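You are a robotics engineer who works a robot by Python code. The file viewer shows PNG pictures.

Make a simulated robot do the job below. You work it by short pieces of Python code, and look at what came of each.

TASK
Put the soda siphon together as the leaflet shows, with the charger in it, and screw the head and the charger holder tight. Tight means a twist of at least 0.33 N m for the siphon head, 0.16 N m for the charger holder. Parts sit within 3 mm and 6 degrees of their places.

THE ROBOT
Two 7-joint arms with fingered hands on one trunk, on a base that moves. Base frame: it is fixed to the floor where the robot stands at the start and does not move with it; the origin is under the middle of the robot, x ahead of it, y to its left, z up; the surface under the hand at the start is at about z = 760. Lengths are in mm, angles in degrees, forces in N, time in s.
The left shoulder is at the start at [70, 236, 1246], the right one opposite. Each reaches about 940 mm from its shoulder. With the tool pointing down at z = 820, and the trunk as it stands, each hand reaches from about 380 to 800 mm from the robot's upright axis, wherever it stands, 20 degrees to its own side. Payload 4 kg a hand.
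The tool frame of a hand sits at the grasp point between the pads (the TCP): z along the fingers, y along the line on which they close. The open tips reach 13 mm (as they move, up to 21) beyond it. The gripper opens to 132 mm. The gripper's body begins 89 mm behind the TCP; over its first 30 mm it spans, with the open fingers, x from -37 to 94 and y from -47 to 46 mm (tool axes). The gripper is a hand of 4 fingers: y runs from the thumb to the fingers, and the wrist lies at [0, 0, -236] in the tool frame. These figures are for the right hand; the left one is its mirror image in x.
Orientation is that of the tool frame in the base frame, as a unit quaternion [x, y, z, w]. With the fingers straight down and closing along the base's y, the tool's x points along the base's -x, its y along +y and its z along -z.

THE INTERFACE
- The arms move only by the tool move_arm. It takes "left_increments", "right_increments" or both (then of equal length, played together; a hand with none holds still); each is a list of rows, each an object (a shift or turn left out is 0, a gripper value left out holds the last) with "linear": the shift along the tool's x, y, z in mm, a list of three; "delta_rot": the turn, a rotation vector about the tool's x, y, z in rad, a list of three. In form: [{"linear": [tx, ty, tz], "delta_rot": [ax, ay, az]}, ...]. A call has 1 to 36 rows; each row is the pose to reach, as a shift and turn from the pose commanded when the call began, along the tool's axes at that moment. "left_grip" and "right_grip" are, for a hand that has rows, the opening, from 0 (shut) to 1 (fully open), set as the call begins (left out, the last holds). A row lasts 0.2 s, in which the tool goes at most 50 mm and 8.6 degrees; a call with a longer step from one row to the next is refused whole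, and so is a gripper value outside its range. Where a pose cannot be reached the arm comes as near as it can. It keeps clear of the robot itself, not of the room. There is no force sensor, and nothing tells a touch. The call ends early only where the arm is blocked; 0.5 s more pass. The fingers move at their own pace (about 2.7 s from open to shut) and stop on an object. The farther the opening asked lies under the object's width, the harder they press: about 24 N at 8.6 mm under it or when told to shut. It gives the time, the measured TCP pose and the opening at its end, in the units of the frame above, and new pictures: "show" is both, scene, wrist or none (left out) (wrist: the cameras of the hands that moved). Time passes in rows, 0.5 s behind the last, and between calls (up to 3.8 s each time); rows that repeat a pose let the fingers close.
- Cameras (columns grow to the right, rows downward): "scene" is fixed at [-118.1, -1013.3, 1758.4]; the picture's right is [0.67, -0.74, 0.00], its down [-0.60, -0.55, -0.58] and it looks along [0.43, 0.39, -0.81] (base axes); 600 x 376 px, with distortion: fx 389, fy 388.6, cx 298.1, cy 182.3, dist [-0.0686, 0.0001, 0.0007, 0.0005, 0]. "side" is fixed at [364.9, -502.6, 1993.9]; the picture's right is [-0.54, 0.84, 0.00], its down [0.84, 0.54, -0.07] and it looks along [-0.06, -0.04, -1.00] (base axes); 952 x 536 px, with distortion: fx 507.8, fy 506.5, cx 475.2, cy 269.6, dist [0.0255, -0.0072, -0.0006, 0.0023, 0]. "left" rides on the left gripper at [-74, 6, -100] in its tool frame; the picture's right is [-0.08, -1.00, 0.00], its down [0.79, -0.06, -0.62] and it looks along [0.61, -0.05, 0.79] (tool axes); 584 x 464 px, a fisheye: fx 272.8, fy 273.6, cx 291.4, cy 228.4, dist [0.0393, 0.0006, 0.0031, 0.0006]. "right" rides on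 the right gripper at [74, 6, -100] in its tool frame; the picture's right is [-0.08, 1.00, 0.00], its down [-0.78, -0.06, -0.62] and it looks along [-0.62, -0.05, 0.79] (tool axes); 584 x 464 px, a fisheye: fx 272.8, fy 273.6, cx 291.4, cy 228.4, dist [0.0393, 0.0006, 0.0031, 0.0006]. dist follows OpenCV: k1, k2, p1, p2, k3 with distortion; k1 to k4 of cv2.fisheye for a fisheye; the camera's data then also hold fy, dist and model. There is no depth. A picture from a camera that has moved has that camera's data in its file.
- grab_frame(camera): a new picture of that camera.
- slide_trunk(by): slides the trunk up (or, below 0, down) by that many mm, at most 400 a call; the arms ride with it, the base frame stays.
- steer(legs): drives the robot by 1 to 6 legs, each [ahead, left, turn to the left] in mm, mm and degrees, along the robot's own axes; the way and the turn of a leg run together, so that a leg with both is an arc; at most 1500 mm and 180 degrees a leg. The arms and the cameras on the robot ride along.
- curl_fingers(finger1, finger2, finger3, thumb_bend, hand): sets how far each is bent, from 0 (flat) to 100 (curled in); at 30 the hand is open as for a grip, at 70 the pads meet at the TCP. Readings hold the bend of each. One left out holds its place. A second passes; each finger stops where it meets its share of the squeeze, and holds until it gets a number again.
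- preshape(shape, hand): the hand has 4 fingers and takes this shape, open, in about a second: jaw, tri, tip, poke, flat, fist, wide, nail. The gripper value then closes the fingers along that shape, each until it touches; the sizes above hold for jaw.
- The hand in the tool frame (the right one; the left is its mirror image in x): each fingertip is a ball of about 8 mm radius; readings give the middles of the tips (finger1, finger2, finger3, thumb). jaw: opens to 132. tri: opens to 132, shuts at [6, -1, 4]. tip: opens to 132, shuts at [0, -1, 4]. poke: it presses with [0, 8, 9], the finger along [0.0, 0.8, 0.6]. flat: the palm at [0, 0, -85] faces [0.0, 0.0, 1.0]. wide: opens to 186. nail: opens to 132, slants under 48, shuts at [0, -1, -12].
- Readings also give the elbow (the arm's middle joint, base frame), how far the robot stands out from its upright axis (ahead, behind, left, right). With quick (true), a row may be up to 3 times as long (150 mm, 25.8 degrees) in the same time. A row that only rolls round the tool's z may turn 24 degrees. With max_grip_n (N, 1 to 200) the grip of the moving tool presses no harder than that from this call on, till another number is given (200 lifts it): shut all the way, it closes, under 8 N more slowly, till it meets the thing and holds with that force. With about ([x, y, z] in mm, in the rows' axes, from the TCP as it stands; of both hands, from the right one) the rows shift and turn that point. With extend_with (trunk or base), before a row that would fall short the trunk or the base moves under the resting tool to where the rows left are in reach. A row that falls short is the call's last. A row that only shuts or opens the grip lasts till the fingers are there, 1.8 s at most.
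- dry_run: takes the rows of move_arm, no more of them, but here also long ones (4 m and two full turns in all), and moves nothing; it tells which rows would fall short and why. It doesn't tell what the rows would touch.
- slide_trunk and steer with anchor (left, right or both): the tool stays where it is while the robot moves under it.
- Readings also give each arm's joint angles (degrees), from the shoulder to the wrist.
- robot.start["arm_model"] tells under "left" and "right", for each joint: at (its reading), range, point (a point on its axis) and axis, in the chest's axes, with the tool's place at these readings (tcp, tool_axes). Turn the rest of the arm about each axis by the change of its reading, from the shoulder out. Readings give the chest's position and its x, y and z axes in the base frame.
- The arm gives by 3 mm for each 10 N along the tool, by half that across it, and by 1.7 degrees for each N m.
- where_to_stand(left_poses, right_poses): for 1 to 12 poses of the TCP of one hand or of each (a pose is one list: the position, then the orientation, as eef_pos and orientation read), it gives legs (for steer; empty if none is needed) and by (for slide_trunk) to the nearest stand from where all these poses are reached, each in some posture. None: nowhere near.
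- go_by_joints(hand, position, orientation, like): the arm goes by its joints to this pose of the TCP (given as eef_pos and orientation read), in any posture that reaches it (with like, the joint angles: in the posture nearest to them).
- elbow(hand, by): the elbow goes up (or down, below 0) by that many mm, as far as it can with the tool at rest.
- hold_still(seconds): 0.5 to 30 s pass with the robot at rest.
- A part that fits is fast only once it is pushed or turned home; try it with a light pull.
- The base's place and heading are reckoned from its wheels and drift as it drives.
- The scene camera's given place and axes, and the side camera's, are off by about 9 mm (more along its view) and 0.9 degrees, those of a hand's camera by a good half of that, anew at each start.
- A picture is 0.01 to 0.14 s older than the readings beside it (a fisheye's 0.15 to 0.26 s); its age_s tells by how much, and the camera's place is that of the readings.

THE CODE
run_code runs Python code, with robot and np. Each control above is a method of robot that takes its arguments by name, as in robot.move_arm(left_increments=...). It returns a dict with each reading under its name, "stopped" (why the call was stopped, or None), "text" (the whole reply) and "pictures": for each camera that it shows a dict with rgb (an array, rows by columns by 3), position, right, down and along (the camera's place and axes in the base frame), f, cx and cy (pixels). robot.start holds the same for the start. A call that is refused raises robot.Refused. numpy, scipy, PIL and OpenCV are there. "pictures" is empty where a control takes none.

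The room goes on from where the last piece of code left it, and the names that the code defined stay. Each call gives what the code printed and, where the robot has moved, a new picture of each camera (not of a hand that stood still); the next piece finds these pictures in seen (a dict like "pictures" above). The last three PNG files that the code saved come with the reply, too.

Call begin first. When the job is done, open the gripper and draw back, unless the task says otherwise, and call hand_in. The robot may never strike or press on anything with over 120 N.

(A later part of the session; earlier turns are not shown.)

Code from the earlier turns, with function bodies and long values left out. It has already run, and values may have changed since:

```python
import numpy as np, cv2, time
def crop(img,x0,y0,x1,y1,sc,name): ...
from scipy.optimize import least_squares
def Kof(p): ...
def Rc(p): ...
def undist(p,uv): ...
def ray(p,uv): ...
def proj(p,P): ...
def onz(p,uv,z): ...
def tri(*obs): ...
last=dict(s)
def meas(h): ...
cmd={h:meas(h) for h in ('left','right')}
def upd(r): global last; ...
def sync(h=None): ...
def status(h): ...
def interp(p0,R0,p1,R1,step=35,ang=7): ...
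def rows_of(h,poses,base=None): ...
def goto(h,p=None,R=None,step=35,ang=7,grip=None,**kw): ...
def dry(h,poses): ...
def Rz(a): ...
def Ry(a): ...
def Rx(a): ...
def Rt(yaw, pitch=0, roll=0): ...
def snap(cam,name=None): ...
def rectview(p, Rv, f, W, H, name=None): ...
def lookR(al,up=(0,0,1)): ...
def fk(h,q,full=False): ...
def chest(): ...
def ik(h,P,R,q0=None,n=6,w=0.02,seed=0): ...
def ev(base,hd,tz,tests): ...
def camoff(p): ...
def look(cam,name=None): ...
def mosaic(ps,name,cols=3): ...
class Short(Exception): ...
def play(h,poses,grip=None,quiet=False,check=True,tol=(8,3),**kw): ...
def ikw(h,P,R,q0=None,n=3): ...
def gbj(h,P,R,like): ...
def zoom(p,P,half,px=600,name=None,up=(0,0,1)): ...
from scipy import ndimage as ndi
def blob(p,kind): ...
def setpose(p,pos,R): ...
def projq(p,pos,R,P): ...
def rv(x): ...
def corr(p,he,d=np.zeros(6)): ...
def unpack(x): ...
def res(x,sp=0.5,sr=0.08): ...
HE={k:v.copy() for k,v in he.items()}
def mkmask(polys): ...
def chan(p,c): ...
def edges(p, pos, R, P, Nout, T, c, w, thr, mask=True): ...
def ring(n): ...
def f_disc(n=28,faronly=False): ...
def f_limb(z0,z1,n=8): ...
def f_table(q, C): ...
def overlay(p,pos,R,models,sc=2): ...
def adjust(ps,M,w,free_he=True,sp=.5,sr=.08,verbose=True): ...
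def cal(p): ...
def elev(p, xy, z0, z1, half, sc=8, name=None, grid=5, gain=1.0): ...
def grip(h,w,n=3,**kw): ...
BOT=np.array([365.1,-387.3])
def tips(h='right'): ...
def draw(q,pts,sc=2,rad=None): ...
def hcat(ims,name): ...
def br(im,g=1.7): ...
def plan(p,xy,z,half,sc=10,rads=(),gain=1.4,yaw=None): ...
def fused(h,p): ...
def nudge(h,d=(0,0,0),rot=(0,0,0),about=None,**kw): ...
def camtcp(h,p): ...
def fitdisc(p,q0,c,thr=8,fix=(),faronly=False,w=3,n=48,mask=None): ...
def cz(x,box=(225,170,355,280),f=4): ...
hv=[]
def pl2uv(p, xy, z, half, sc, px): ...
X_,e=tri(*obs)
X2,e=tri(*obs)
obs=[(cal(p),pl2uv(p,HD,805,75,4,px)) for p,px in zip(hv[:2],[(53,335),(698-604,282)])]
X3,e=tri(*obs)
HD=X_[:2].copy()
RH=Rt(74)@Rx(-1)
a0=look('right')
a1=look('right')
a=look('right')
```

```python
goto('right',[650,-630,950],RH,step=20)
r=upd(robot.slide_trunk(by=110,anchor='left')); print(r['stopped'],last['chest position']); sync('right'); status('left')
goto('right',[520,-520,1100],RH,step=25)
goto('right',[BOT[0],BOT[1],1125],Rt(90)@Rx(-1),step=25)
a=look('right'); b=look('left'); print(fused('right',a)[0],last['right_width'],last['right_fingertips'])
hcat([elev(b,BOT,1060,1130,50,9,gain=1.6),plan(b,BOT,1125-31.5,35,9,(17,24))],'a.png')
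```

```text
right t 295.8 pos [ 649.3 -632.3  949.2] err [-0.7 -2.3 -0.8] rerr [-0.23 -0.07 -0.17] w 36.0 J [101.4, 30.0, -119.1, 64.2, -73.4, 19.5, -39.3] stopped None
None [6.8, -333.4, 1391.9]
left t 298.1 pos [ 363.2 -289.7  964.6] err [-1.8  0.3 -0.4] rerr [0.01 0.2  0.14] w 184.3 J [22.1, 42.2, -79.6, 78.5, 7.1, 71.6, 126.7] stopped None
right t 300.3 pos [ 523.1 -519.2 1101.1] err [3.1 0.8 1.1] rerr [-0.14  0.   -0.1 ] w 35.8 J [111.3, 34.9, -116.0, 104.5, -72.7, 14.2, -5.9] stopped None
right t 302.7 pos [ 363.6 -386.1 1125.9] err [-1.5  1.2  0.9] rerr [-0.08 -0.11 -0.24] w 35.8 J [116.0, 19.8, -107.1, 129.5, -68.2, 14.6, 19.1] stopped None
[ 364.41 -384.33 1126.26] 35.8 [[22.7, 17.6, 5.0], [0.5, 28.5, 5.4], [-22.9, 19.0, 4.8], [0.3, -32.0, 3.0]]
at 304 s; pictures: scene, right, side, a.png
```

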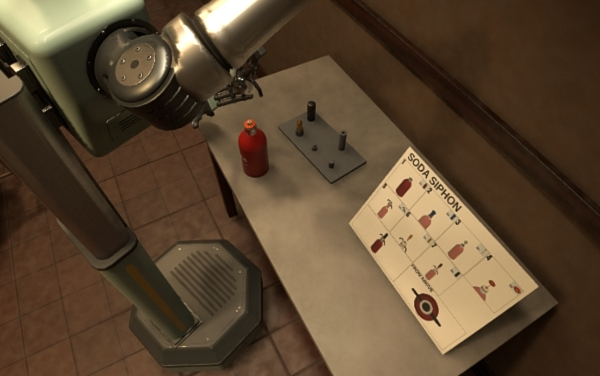

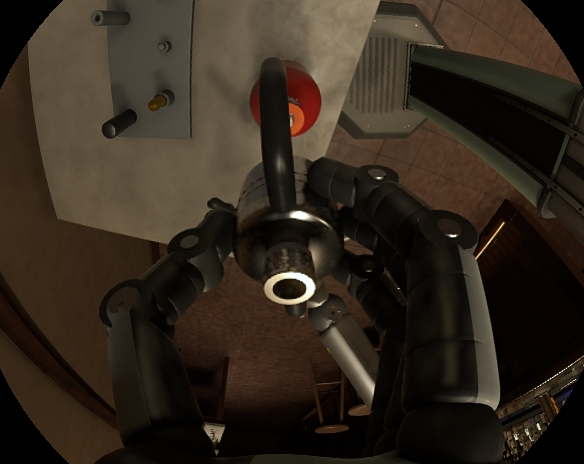

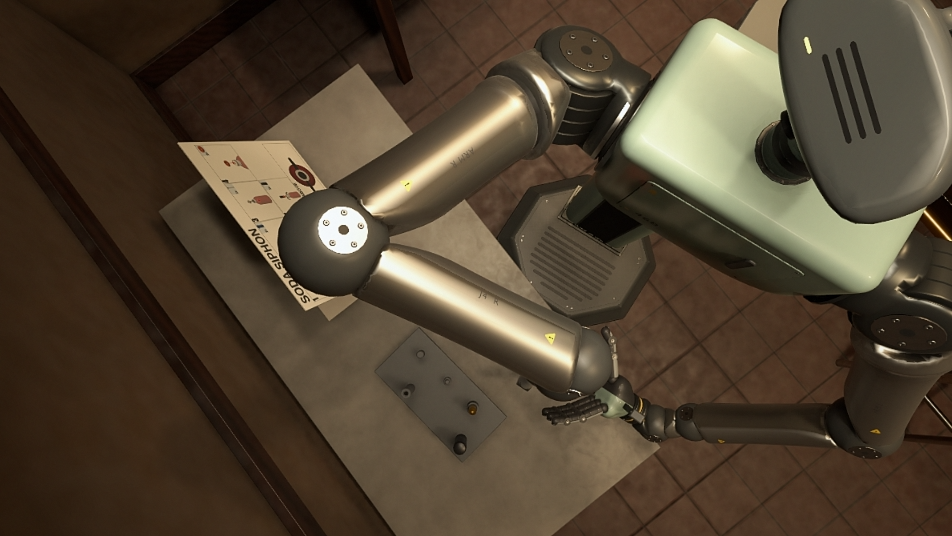

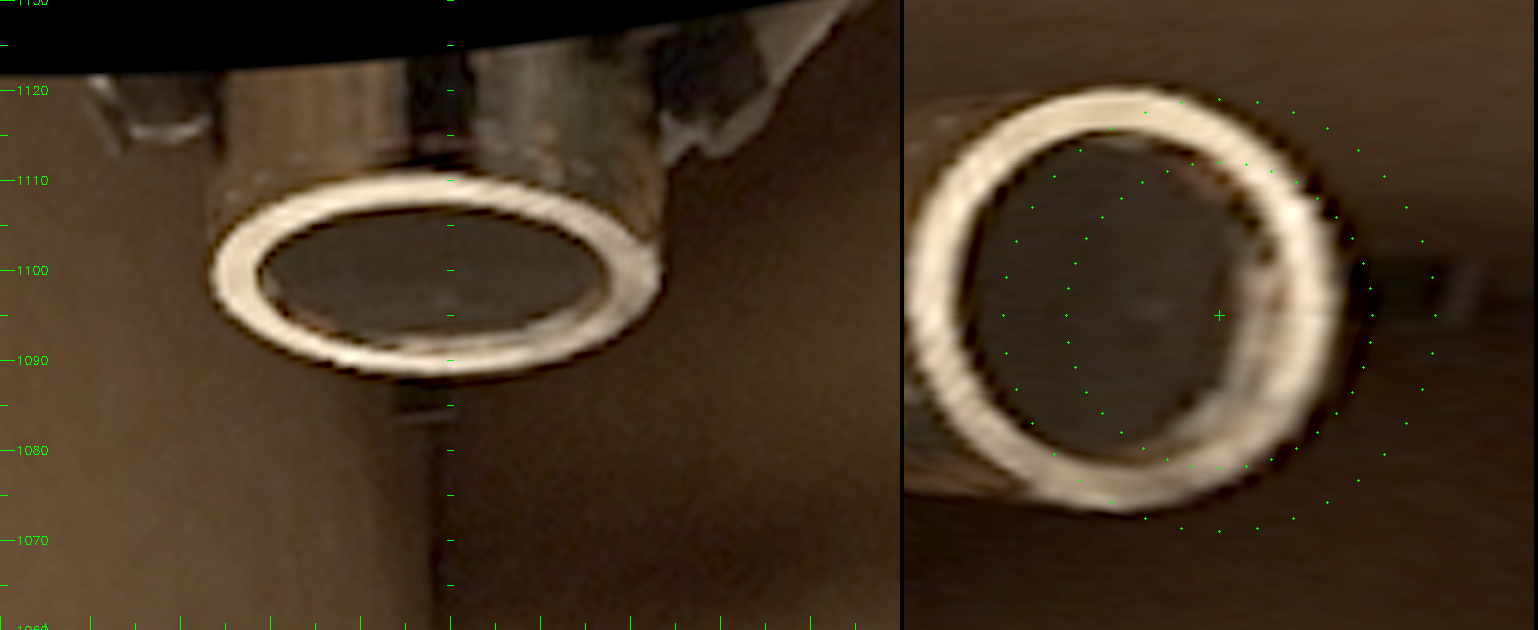

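```python
goto('right',[BOT[0],BOT[1],1060],Rt(180)@Rx(-1),step=12,ang=7)
goto('right',[BOT[0],BOT[1],1008],step=10)
a=look('right'); b=look('left'); print(fused('right',a)[0],camtcp('right',a)[0],last['right_width'],last['right_fingertips'])
def fitlimb(p,q0,z0,z1,c,thr=6,n=12,w=4,fixr=None):
    cal(p); pos,R=corr(p,HE[p['cam']]); f=f_limb(z0,z1,n); q=np.array(q0,float)
    d=q[:2]-pos[:2]; d/=np.linalg.norm(d); r=np.array([d[1],-d[0]]); x=np.array([0,q[2]])
    for it in range(3):
        Q=lambda x: np.r_[q[:2]+x[0]*r,x[1]]
        P,N,T,v=f(Q(x),pos); ok,uv,nn=edges(p,pos,R,P,N,T,c,w if it==0 else 2,thr,mask=None)
        o=least_squares(lambda x:((projq(p,pos,R,f(Q(x),pos)[0])-uv)*nn).sum(1)[ok],x,loss='cauchy',f_scale=.3); x=o.x
    return Q(x),int(ok.sum()),round(float(np.median(abs(o.fun))),2)
print('bottle right cam',fitlimb(a,[*BOT,42.5],850,885,'red'),'left cam',fitlimb(b,[*BOT,42.5],800,885,'red'))
hcat([elev(b,BOT,920,1050,45,7,gain=1.6),plan(a,BOT,1008+32,45,7,(9.2,6)),plan(a,BOT,890,70,4.5,(42.5,))],'a.png')
```

```text
right t 306.8 pos [ 367.5 -385.3 1060.9] err [2.4 2.  0.9] rerr [ 0.31 -0.23  0.  ] w 35.8 J [113.6, 14.4, -118.4, 127.9, -59.7, 5.2, -70.6] stopped None
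right t 308.5 pos [ 364.9 -385.  1010.3] err [-0.2  2.3  2.3] rerr [ 0.2  -0.12 -0.23] w 35.8 J [106.9, 12.1, -122.5, 124.2, -57.9, -1.4, -72.6] stopped None
[ 365.16 -384.87 1009.29] [ 364.82 -385.44 1010.09] 35.8 [[23.2, 15.6, 4.8], [0.5, 28.5, 5.4], [-22.9, 19.0, 4.8], [0.3, -32.0, 3.0]]
bottle right cam (array([ 365.16, -386.17,   41.39]), 12, 0.12) left cam (array([ 367.22, -387.35,   42.83]), 24, 0.1)
at 309 s; pictures: scene, right, side, a.png
```

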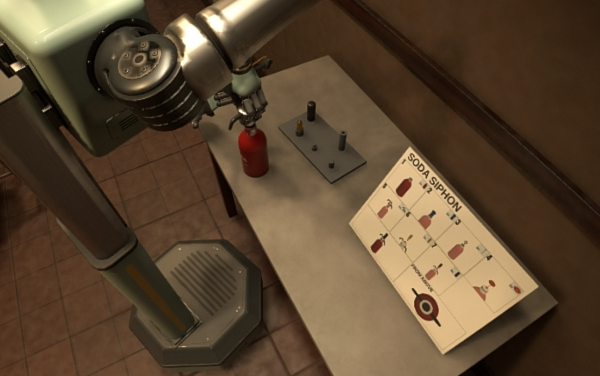

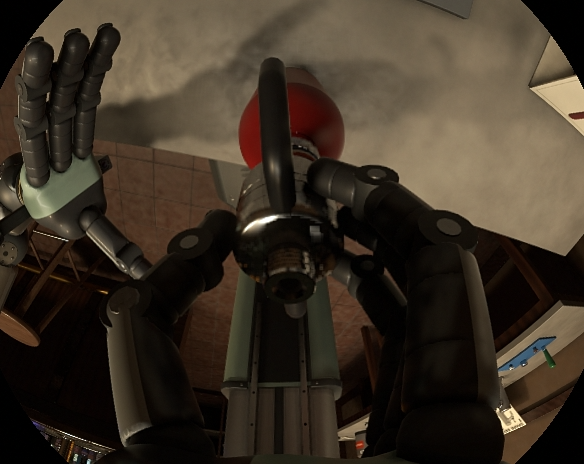

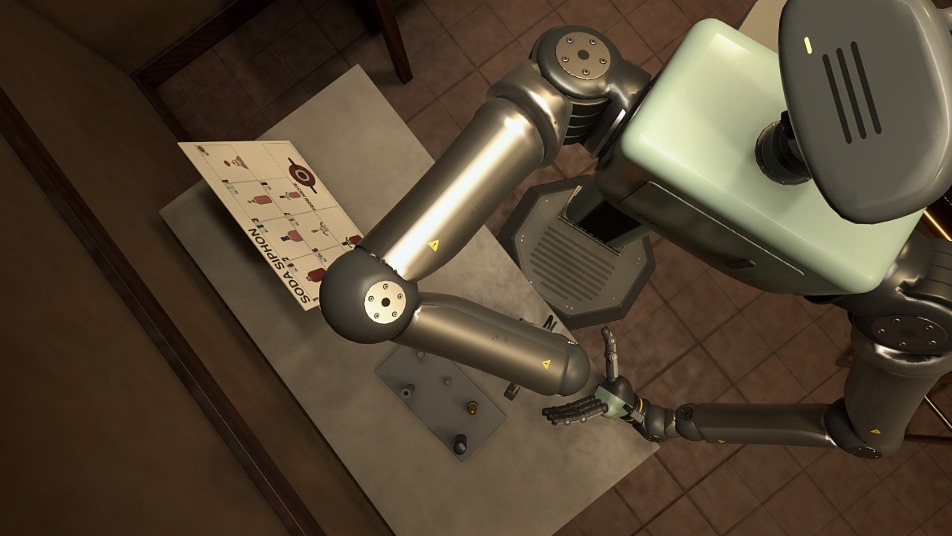

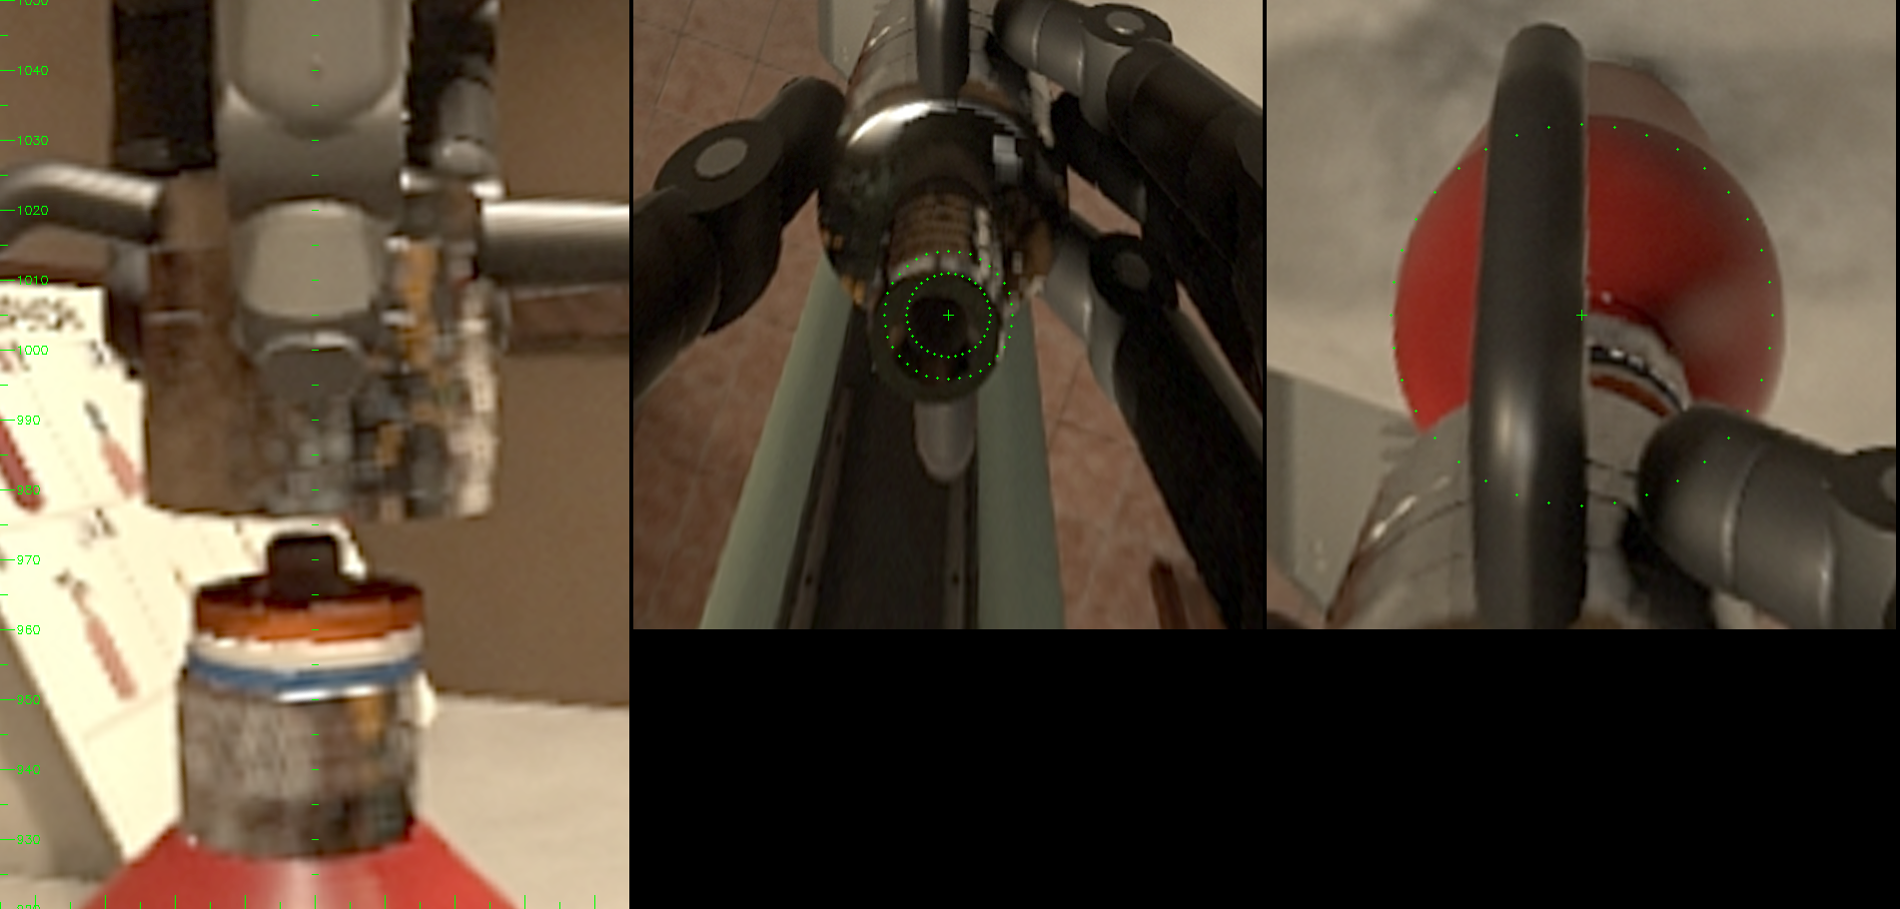

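```python
nudge('right',(2.5,-3.0,0),(0,0.6,0),about=(365,-386,979),step=2)
nudge('right',(0,0,-8),step=2)
a=look('right'); b=look('left'); print(fused('right',a)[0],camtcp('right',a)[0],last['right_width'])
print('bottle right cam',fitlimb(a,[365,-388,42.5],880,898,'red',w=3))
zt=camtcp('right',a)[0][2]+31.5
hcat([elev(b,BOT,920,1050,45,7,gain=1.6),np.vstack([plan(a,BOT,zt,25,10,(9.2,6),gain=2),plan(a,BOT,zt-21,33.34,7.5,(23.5,),gain=2)]),plan(a,BOT,890,50,8,(42.5,))],'a.png')
```

```text
right t 311.0 pos [ 369.7 -389.1 1008.6] err [1.8 1.2 0.6] rerr [-0.15 -0.14 -0.12] w 35.8 J [106.9, 12.6, -122.8, 123.6, -58.0, -0.6, -73.7] stopped None
right t 312.1 pos [ 369.5 -387.9 1001.3] err [1.6 2.4 1.3] rerr [-0.26 -0.14 -0.35] w 35.8 J [106.0, 12.2, -123.4, 122.9, -57.7, -1.5, -74.0] stopped None
[ 368.67 -388.29 1001.5 ] [ 367.93 -388.78 1001.5 ] 35.8
numpy/_core/fromnumeric.py:3860: RuntimeWarning: Mean of empty slice.
  return _methods._mean(a, axis=axis, dtype=dtype,
numpy/_core/_methods.py:144: RuntimeWarning: invalid value encountered in scalar divide
  ret = ret.dtype.type(ret / rcount)
bottle right cam (array([ 388.16,  -82.91, -205.93]), 0, nan)
at 313 s; pictures: scene, right, side, a.png
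```

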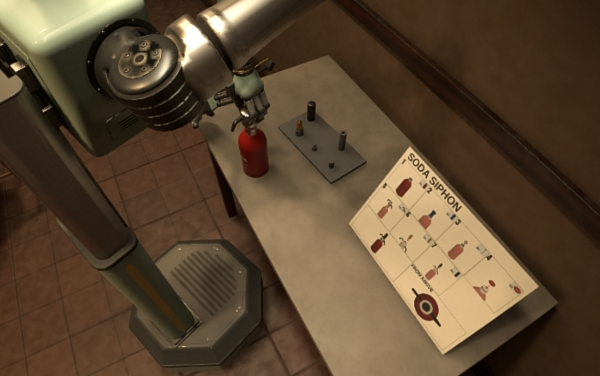

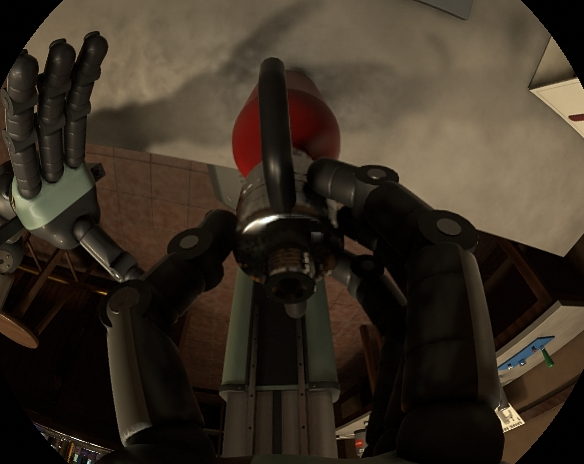

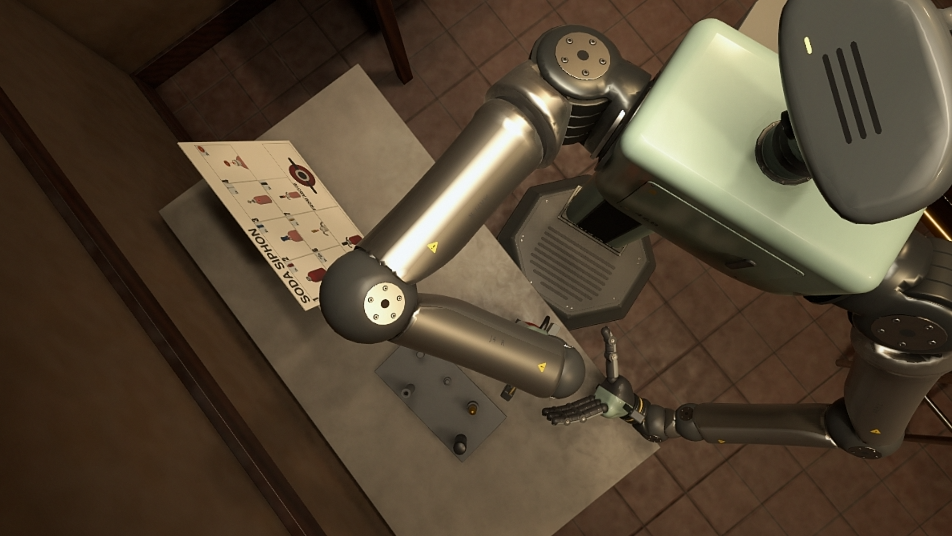

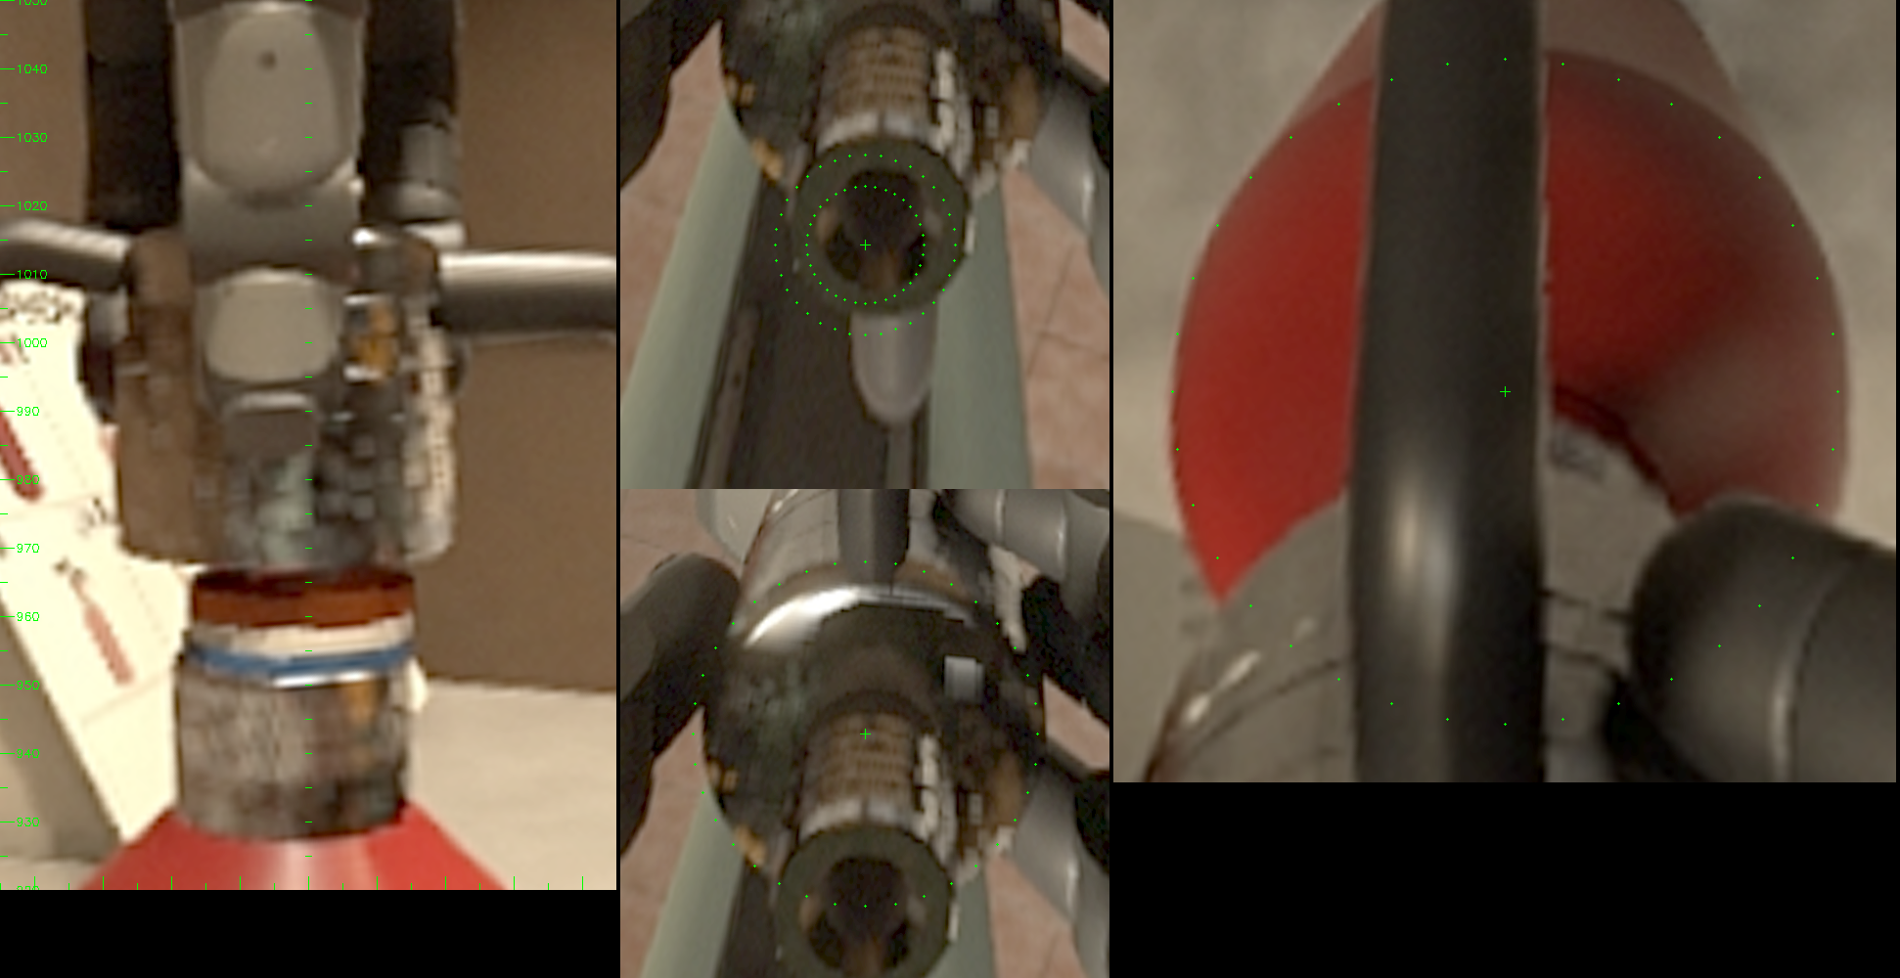

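```python
nudge('right',(-1.0,0.2,-1),step=2)
ims=[]
for dz in(-6,-6,-4):
    nudge('right',(0,0,dz),step=1.5); b=look('left'); ims.append(elev(b,BOT,920,1030,40,7,gain=1.6))
hcat(ims,'a.png')
```

```text
right t 313.8 pos [ 368.8 -388.8 1000.3] err [1.9 1.3 1.3] rerr [-0.26 -0.14 -0.35] w 35.8 J [105.8, 12.1, -123.4, 122.9, -57.7, -1.7, -73.9] stopped None
right t 314.8 pos [ 368.7 -387.4  994.3] err [1.8 2.7 1.3] rerr [-0.26 -0.14 -0.23] w 35.8 J [105.1, 11.9, -123.8, 122.5, -57.5, -2.4, -74.2] stopped None
right t 316.4 pos [ 369.2 -388.   989.2] err [2.3 2.1 2.2] rerr [-0.15 -0.26 -0.12] w 35.8 J [104.3, 11.7, -124.3, 122.0, -57.2, -3.1, -74.6] stopped None
right t 317.9 pos [ 369.6 -388.8  983.4] err [2.7 1.3 0.4] rerr [-0.26 -0.14 -0.35] w 35.8 J [103.7, 11.6, -124.7, 121.5, -56.9, -3.6, -75.0] stopped None
at 318 s; pictures: scene, right, side, a.png
```

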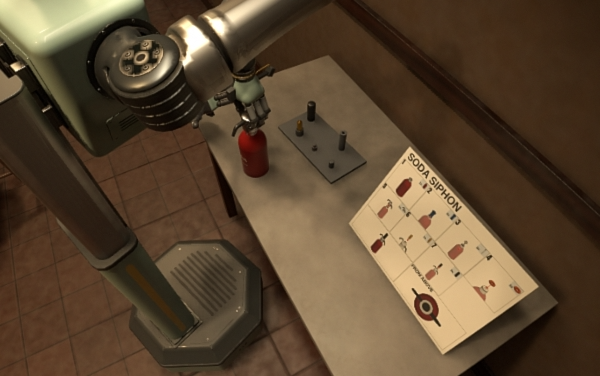

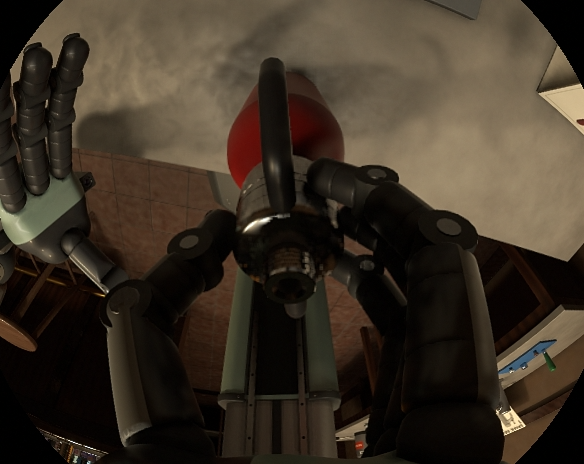

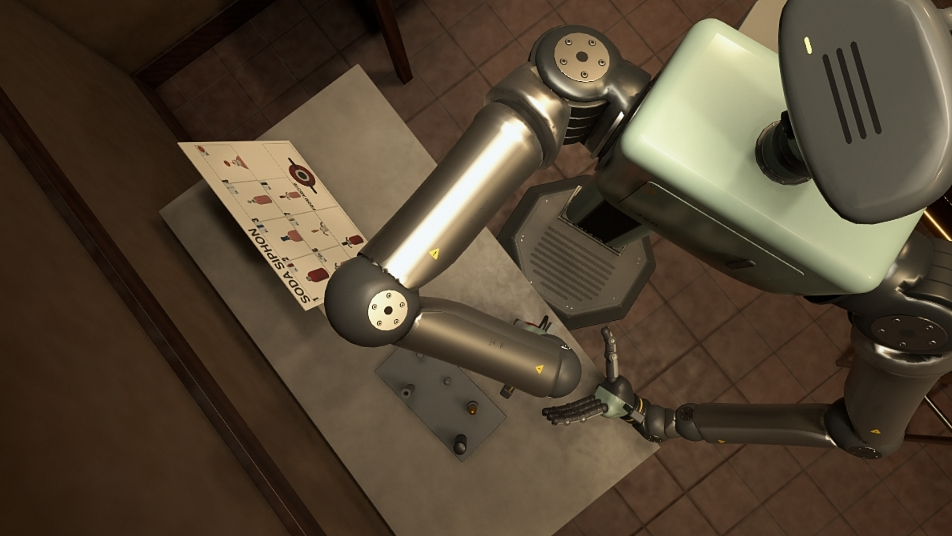

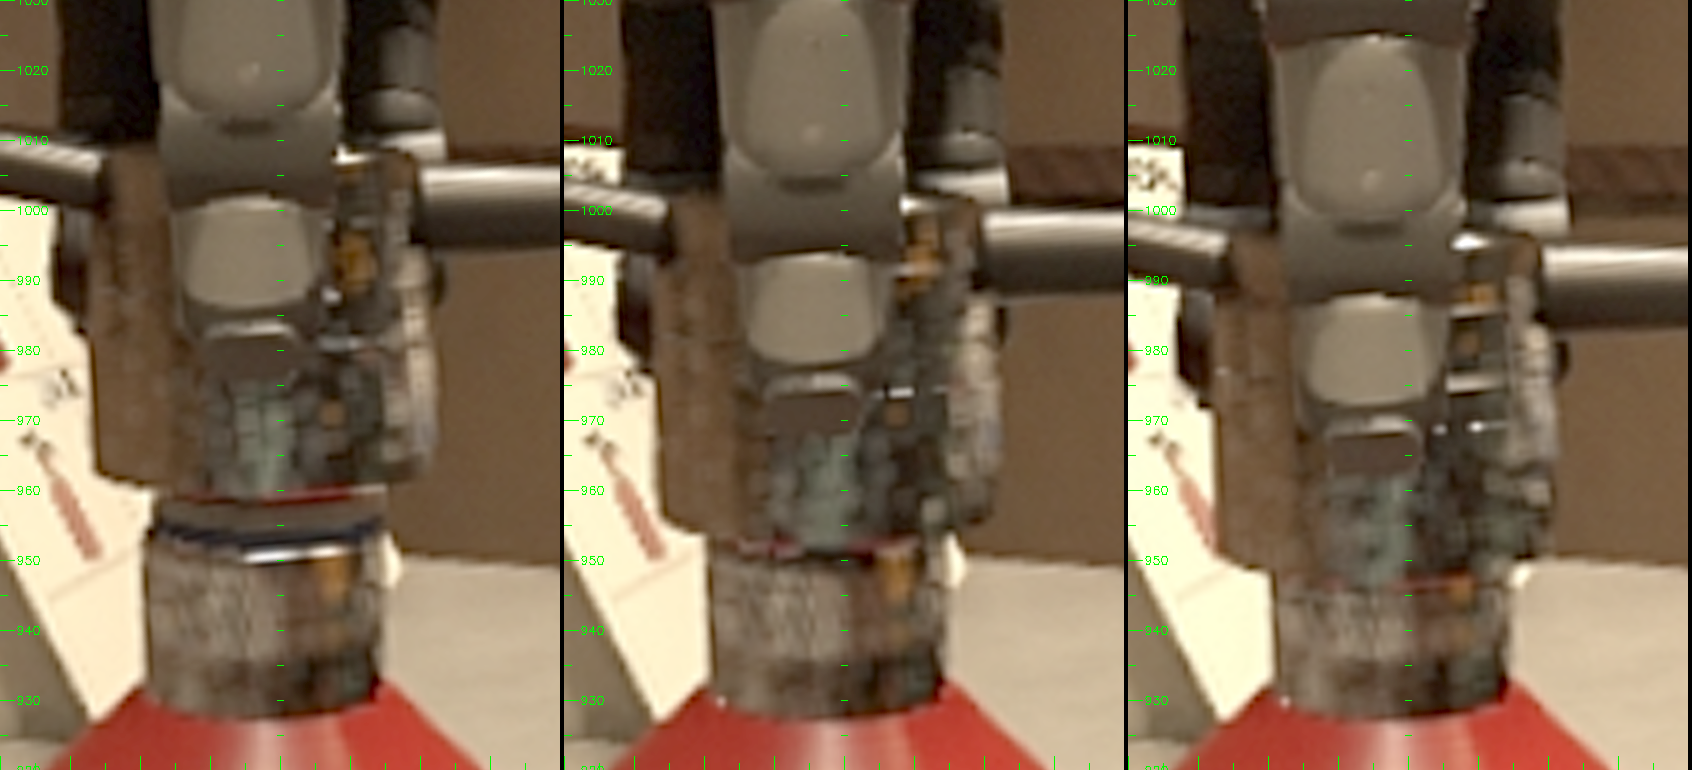

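```python
def prof(b,x0,x1,z0,z1):
    im=elev(b,BOT,z0,z1,60,6,gain=1.,grid=1000).astype(float).mean(2); return im[:,int((x0+60)*6):int((x1+60)*6)].mean(1)
def lever_z(b):
    v=prof(b,24,38,965,1005); g=np.gradient(ndi.gaussian_filter1d(v,2)); k=np.argmax(g); return 1005-(k+.5)/6
print(lever_z(b))
nudge('right',(-0.8,0,0),(0,-0.8,0),about=(366,-387,952),step=2)
z_=None; ims=[]
for i in range(6):
    nudge('right',(0,0,-2),step=1,quiet=True); b=look('left'); z=lever_z(b); print(cmd['right'][0],meas('right')[0],z)
    ims.append(elev(b,BOT,920,1010,40,7,gain=1.6))
    if z_ is not None and z_-z<0.8: break
    z_=z
hcat(ims[-3:],'a.png')
```

```text
994.25
right t 319.1 pos [ 368.8 -389.   983.8] err [3.13 1.1  0.79] rerr [ 0.08  0.2  -0.34] w 35.8 J [104.4, 11.4, -125.4, 122.1, -55.9, -3.9, -74.5] stopped None
[ 365.67 -390.1   981.01] [ 367.7 -389.4  980.5] 991.75
[ 365.67 -390.1   979.01] [ 367.5 -387.8  980.1] 990.75
[ 365.67 -390.1   977.01] [ 368.5 -388.7  978.9] 990.75
at 323 s; pictures: scene, right, side, a.png
```

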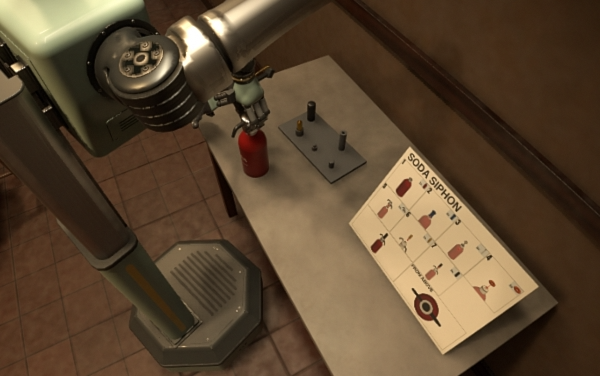

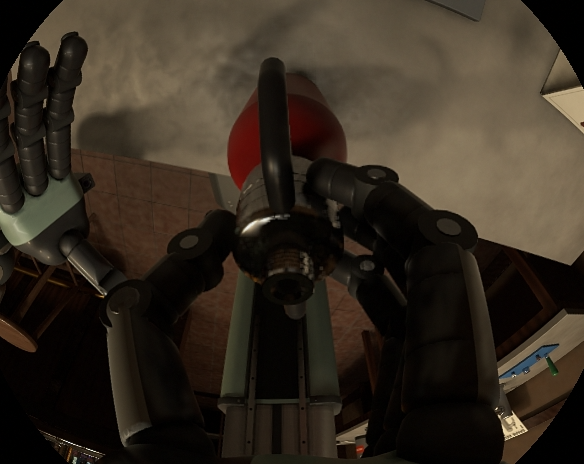

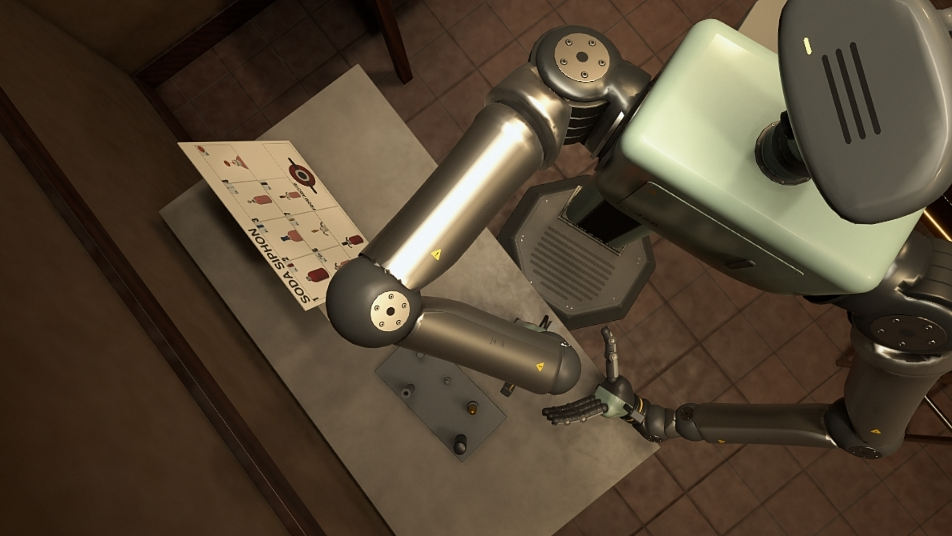

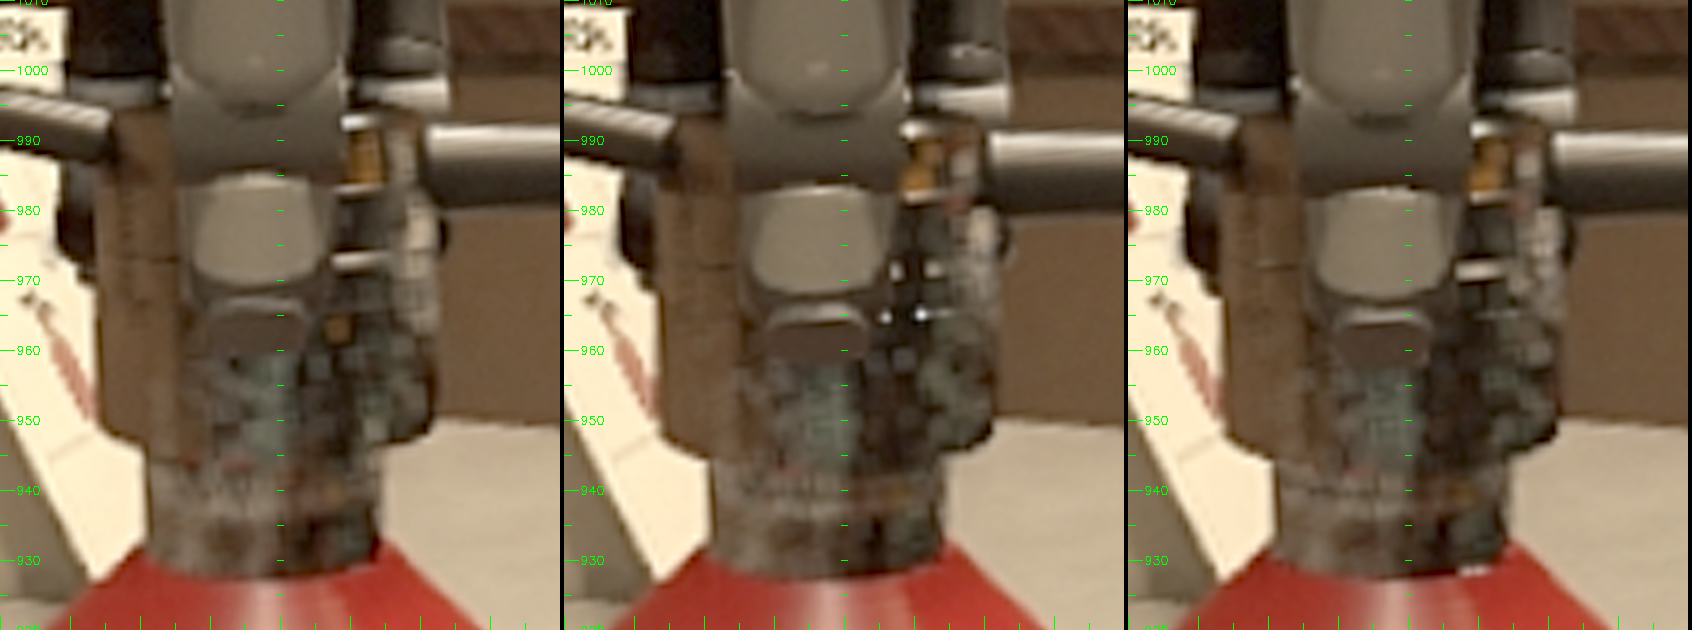

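```python
def turn(h,deg,dz=0,ang=6,about=None,**kw):
    P,R=cmd[h]; n=int(np.ceil(abs(deg)/ang)); A=P if about is None else np.array([about[0],about[1],P[2]])
    return play(h,[(A+Rz(deg*i/n)@(P-A)+[0,0,dz*i/n],Rz(deg*i/n)@R) for i in range(1,n+1)],**kw)
ims=[elev(b,BOT,780,1030,55,4,gain=1.6)]
for i in range(2):
    turn('right',-45,-0.3); b=look('left'); ims.append(elev(b,BOT,780,1030,55,4,gain=1.6)); print(last['right_fingertips'])
hcat(ims,'a.png')
```

```text
right t 324.6 pos [ 367.8 -389.9  979. ] err [2.13 0.2  2.29] rerr [ 0.04 -0.11 -0.28] w 35.8 J [99.8, 13.7, -121.7, 120.8, -60.5, -5.5, -31.6] stopped None
[[23.2, 15.6, 4.8], [0.5, 28.5, 5.4], [-22.7, 19.6, 5.3], [0.4, -31.0, 1.8]]
right t 327.0 pos [ 367.5 -389.8  978.8] err [1.83 0.3  2.39] rerr [0.28 0.05 0.16] w 35.8 J [96.3, 16.7, -117.3, 120.8, -64.6, -6.6, 11.2] stopped None
[[23.2, 15.6, 4.8], [0.5, 28.5, 5.4], [-22.7, 19.6, 5.3], [0.4, -31.0, 1.8]]
at 327 s; pictures: scene, right, side, a.png
```

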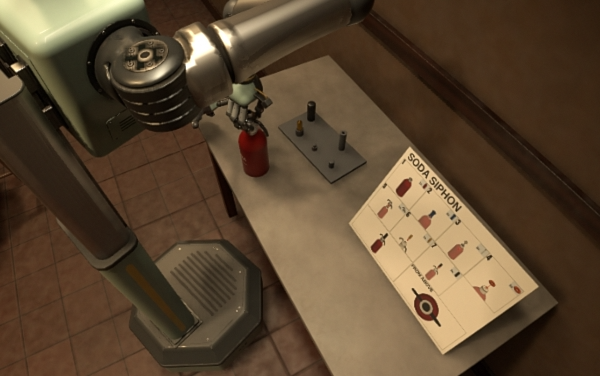

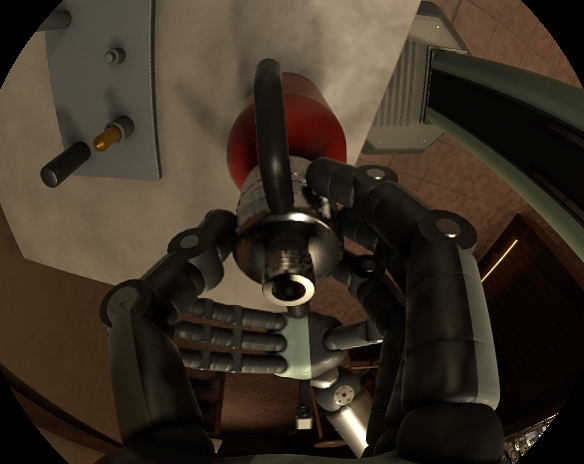

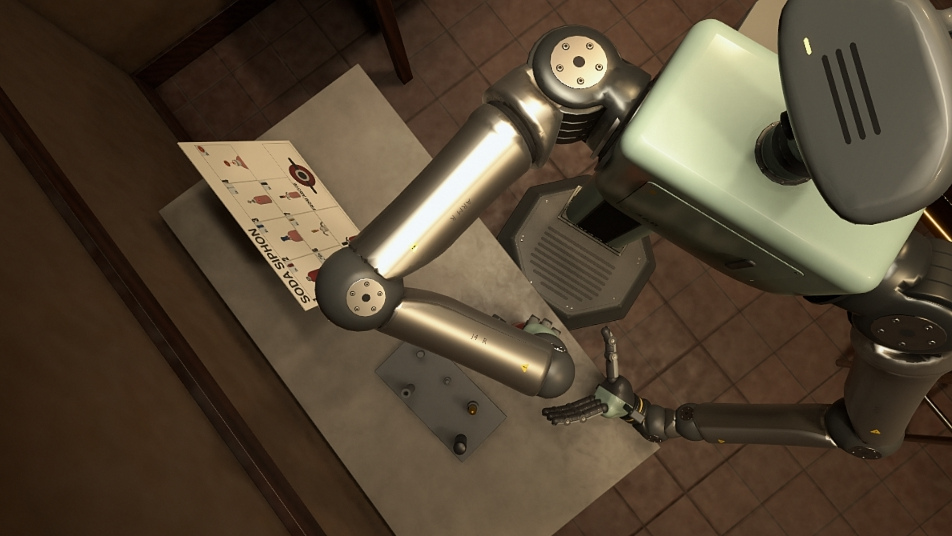

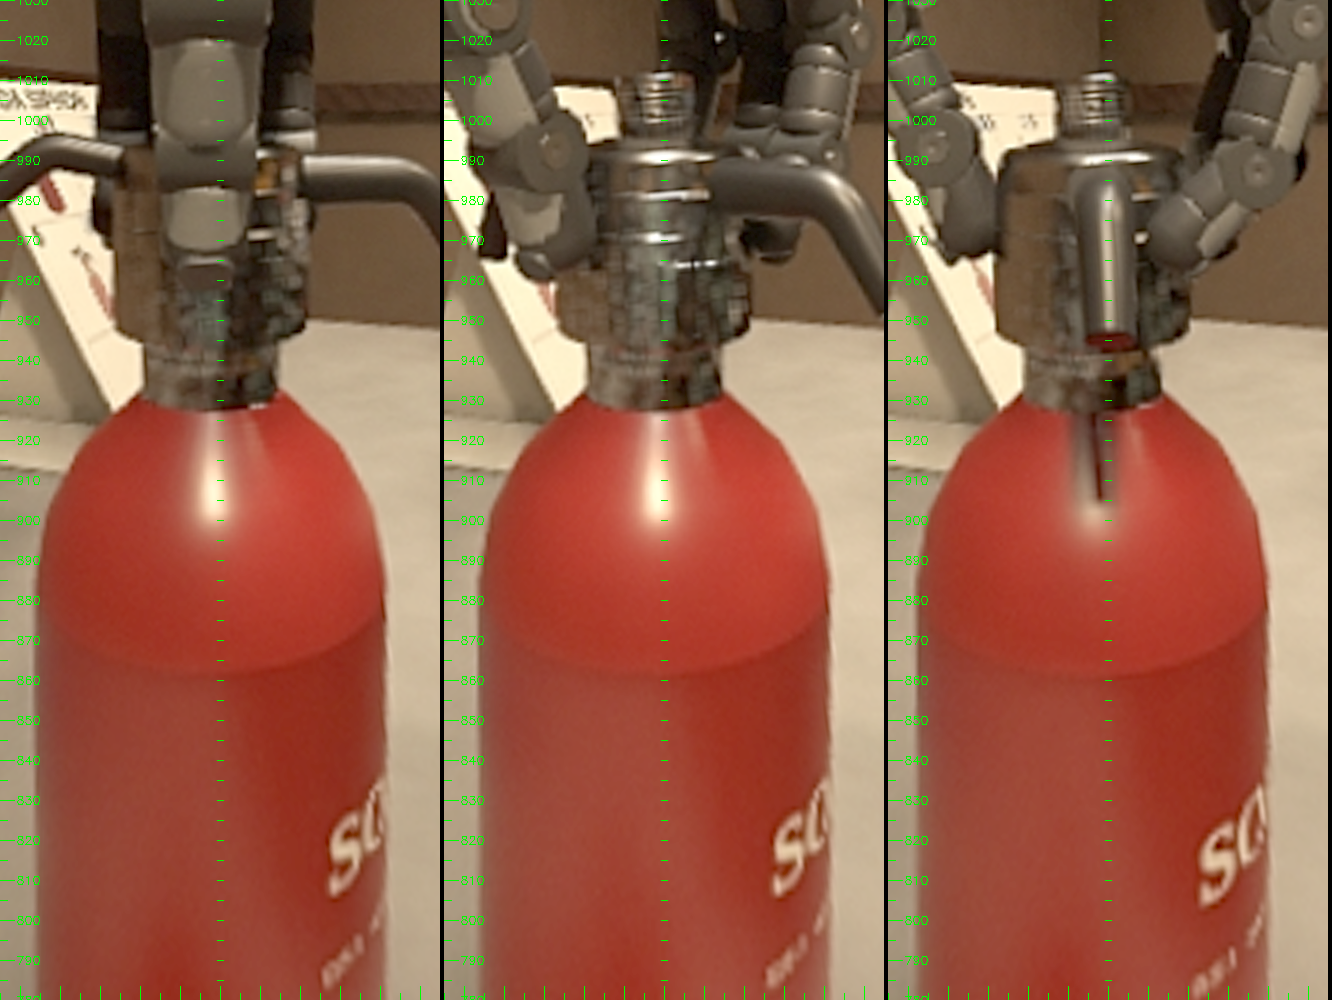

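```python
nudge('right',(0,0,1.5),step=2)
grip('right',74,n=2)
b=look('left'); im0=elev(b,BOT,900,1030,55,6,gain=1.6); bOBS=b
print(fitlimb(b,[*BOT,42.5],790,870,'red'))
a=look('right'); print(camtcp('right',a)[0],fused('right',a)[0])
RL=Rt(-65,90); zl=RL[:,2]
goto('left',[340,-250,960],Rt(-75,100))
upd(robot.preshape(shape='jaw',hand='left'))
goto('left',np.r_[BOT,900]-zl*130,RL)
goto('left',np.r_[BOT,835]-zl*110,RL,step=20)
b=look('left'); print(fitlimb(b,[*BOT,42.5],790,870,'red'),camtcp('left',b)[0],fused('left',b)[0])
hcat([im0,plan(a,BOT,1011,25,10,(9.2,6),gain=2)],'a.png')
```

```text
right t 328.0 pos [ 367.6 -389.7  978.9] err [1.93 0.4  0.99] rerr [ 0.04 -0.03  0.16] w 35.8 J [96.8, 16.2, -118.1, 120.7, -63.8, -6.4, 11.2] stopped None
right grip 74 -> 75.5 jaw [48.0, 47.0, 48.0, 47.0] [[22.5, 44.4, 6.7], [0.0, 46.6, 5.2], [-22.9, 45.1, 5.0], [0.4, -47.7, 4.0]]
(array([ 368.73, -387.38,   42.97]), 23, 0.08)
[ 367.25 -388.53  978.62] [ 367.47 -389.11  978.86]
left t 332.0 pos [ 337.8 -246.8  960.5] err [-2.2  3.2  0.5] rerr [0.22 0.02 0.06] w 184.3 J [10.5, 55.3, -75.6, 95.2, 15.5, 53.6, 123.4] stopped None
left t 334.0 pos [ 308.1 -266.9  899.6] err [-2.06  2.58 -0.4 ] rerr [ 0.02  0.18 -0.11] w 131.9 J [2.3, 52.6, -76.5, 96.8, 20.5, 39.0, 116.8] stopped None
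left t 335.1 pos [ 317.4 -286.   836.4] err [-1.21  1.61  1.4 ] rerr [-0.09  0.16 -0.22] w 131.9 J [2.7, 42.0, -75.4, 80.5, 19.0, 45.5, 116.6] stopped None
(array([ 367.69, -386.17,   42.57]), 24, 0.08) [ 316.62 -285.68  835.59] [ 316.96 -285.74  836.  ]
at 336 s; pictures: scene, right, left, side, a.png
```

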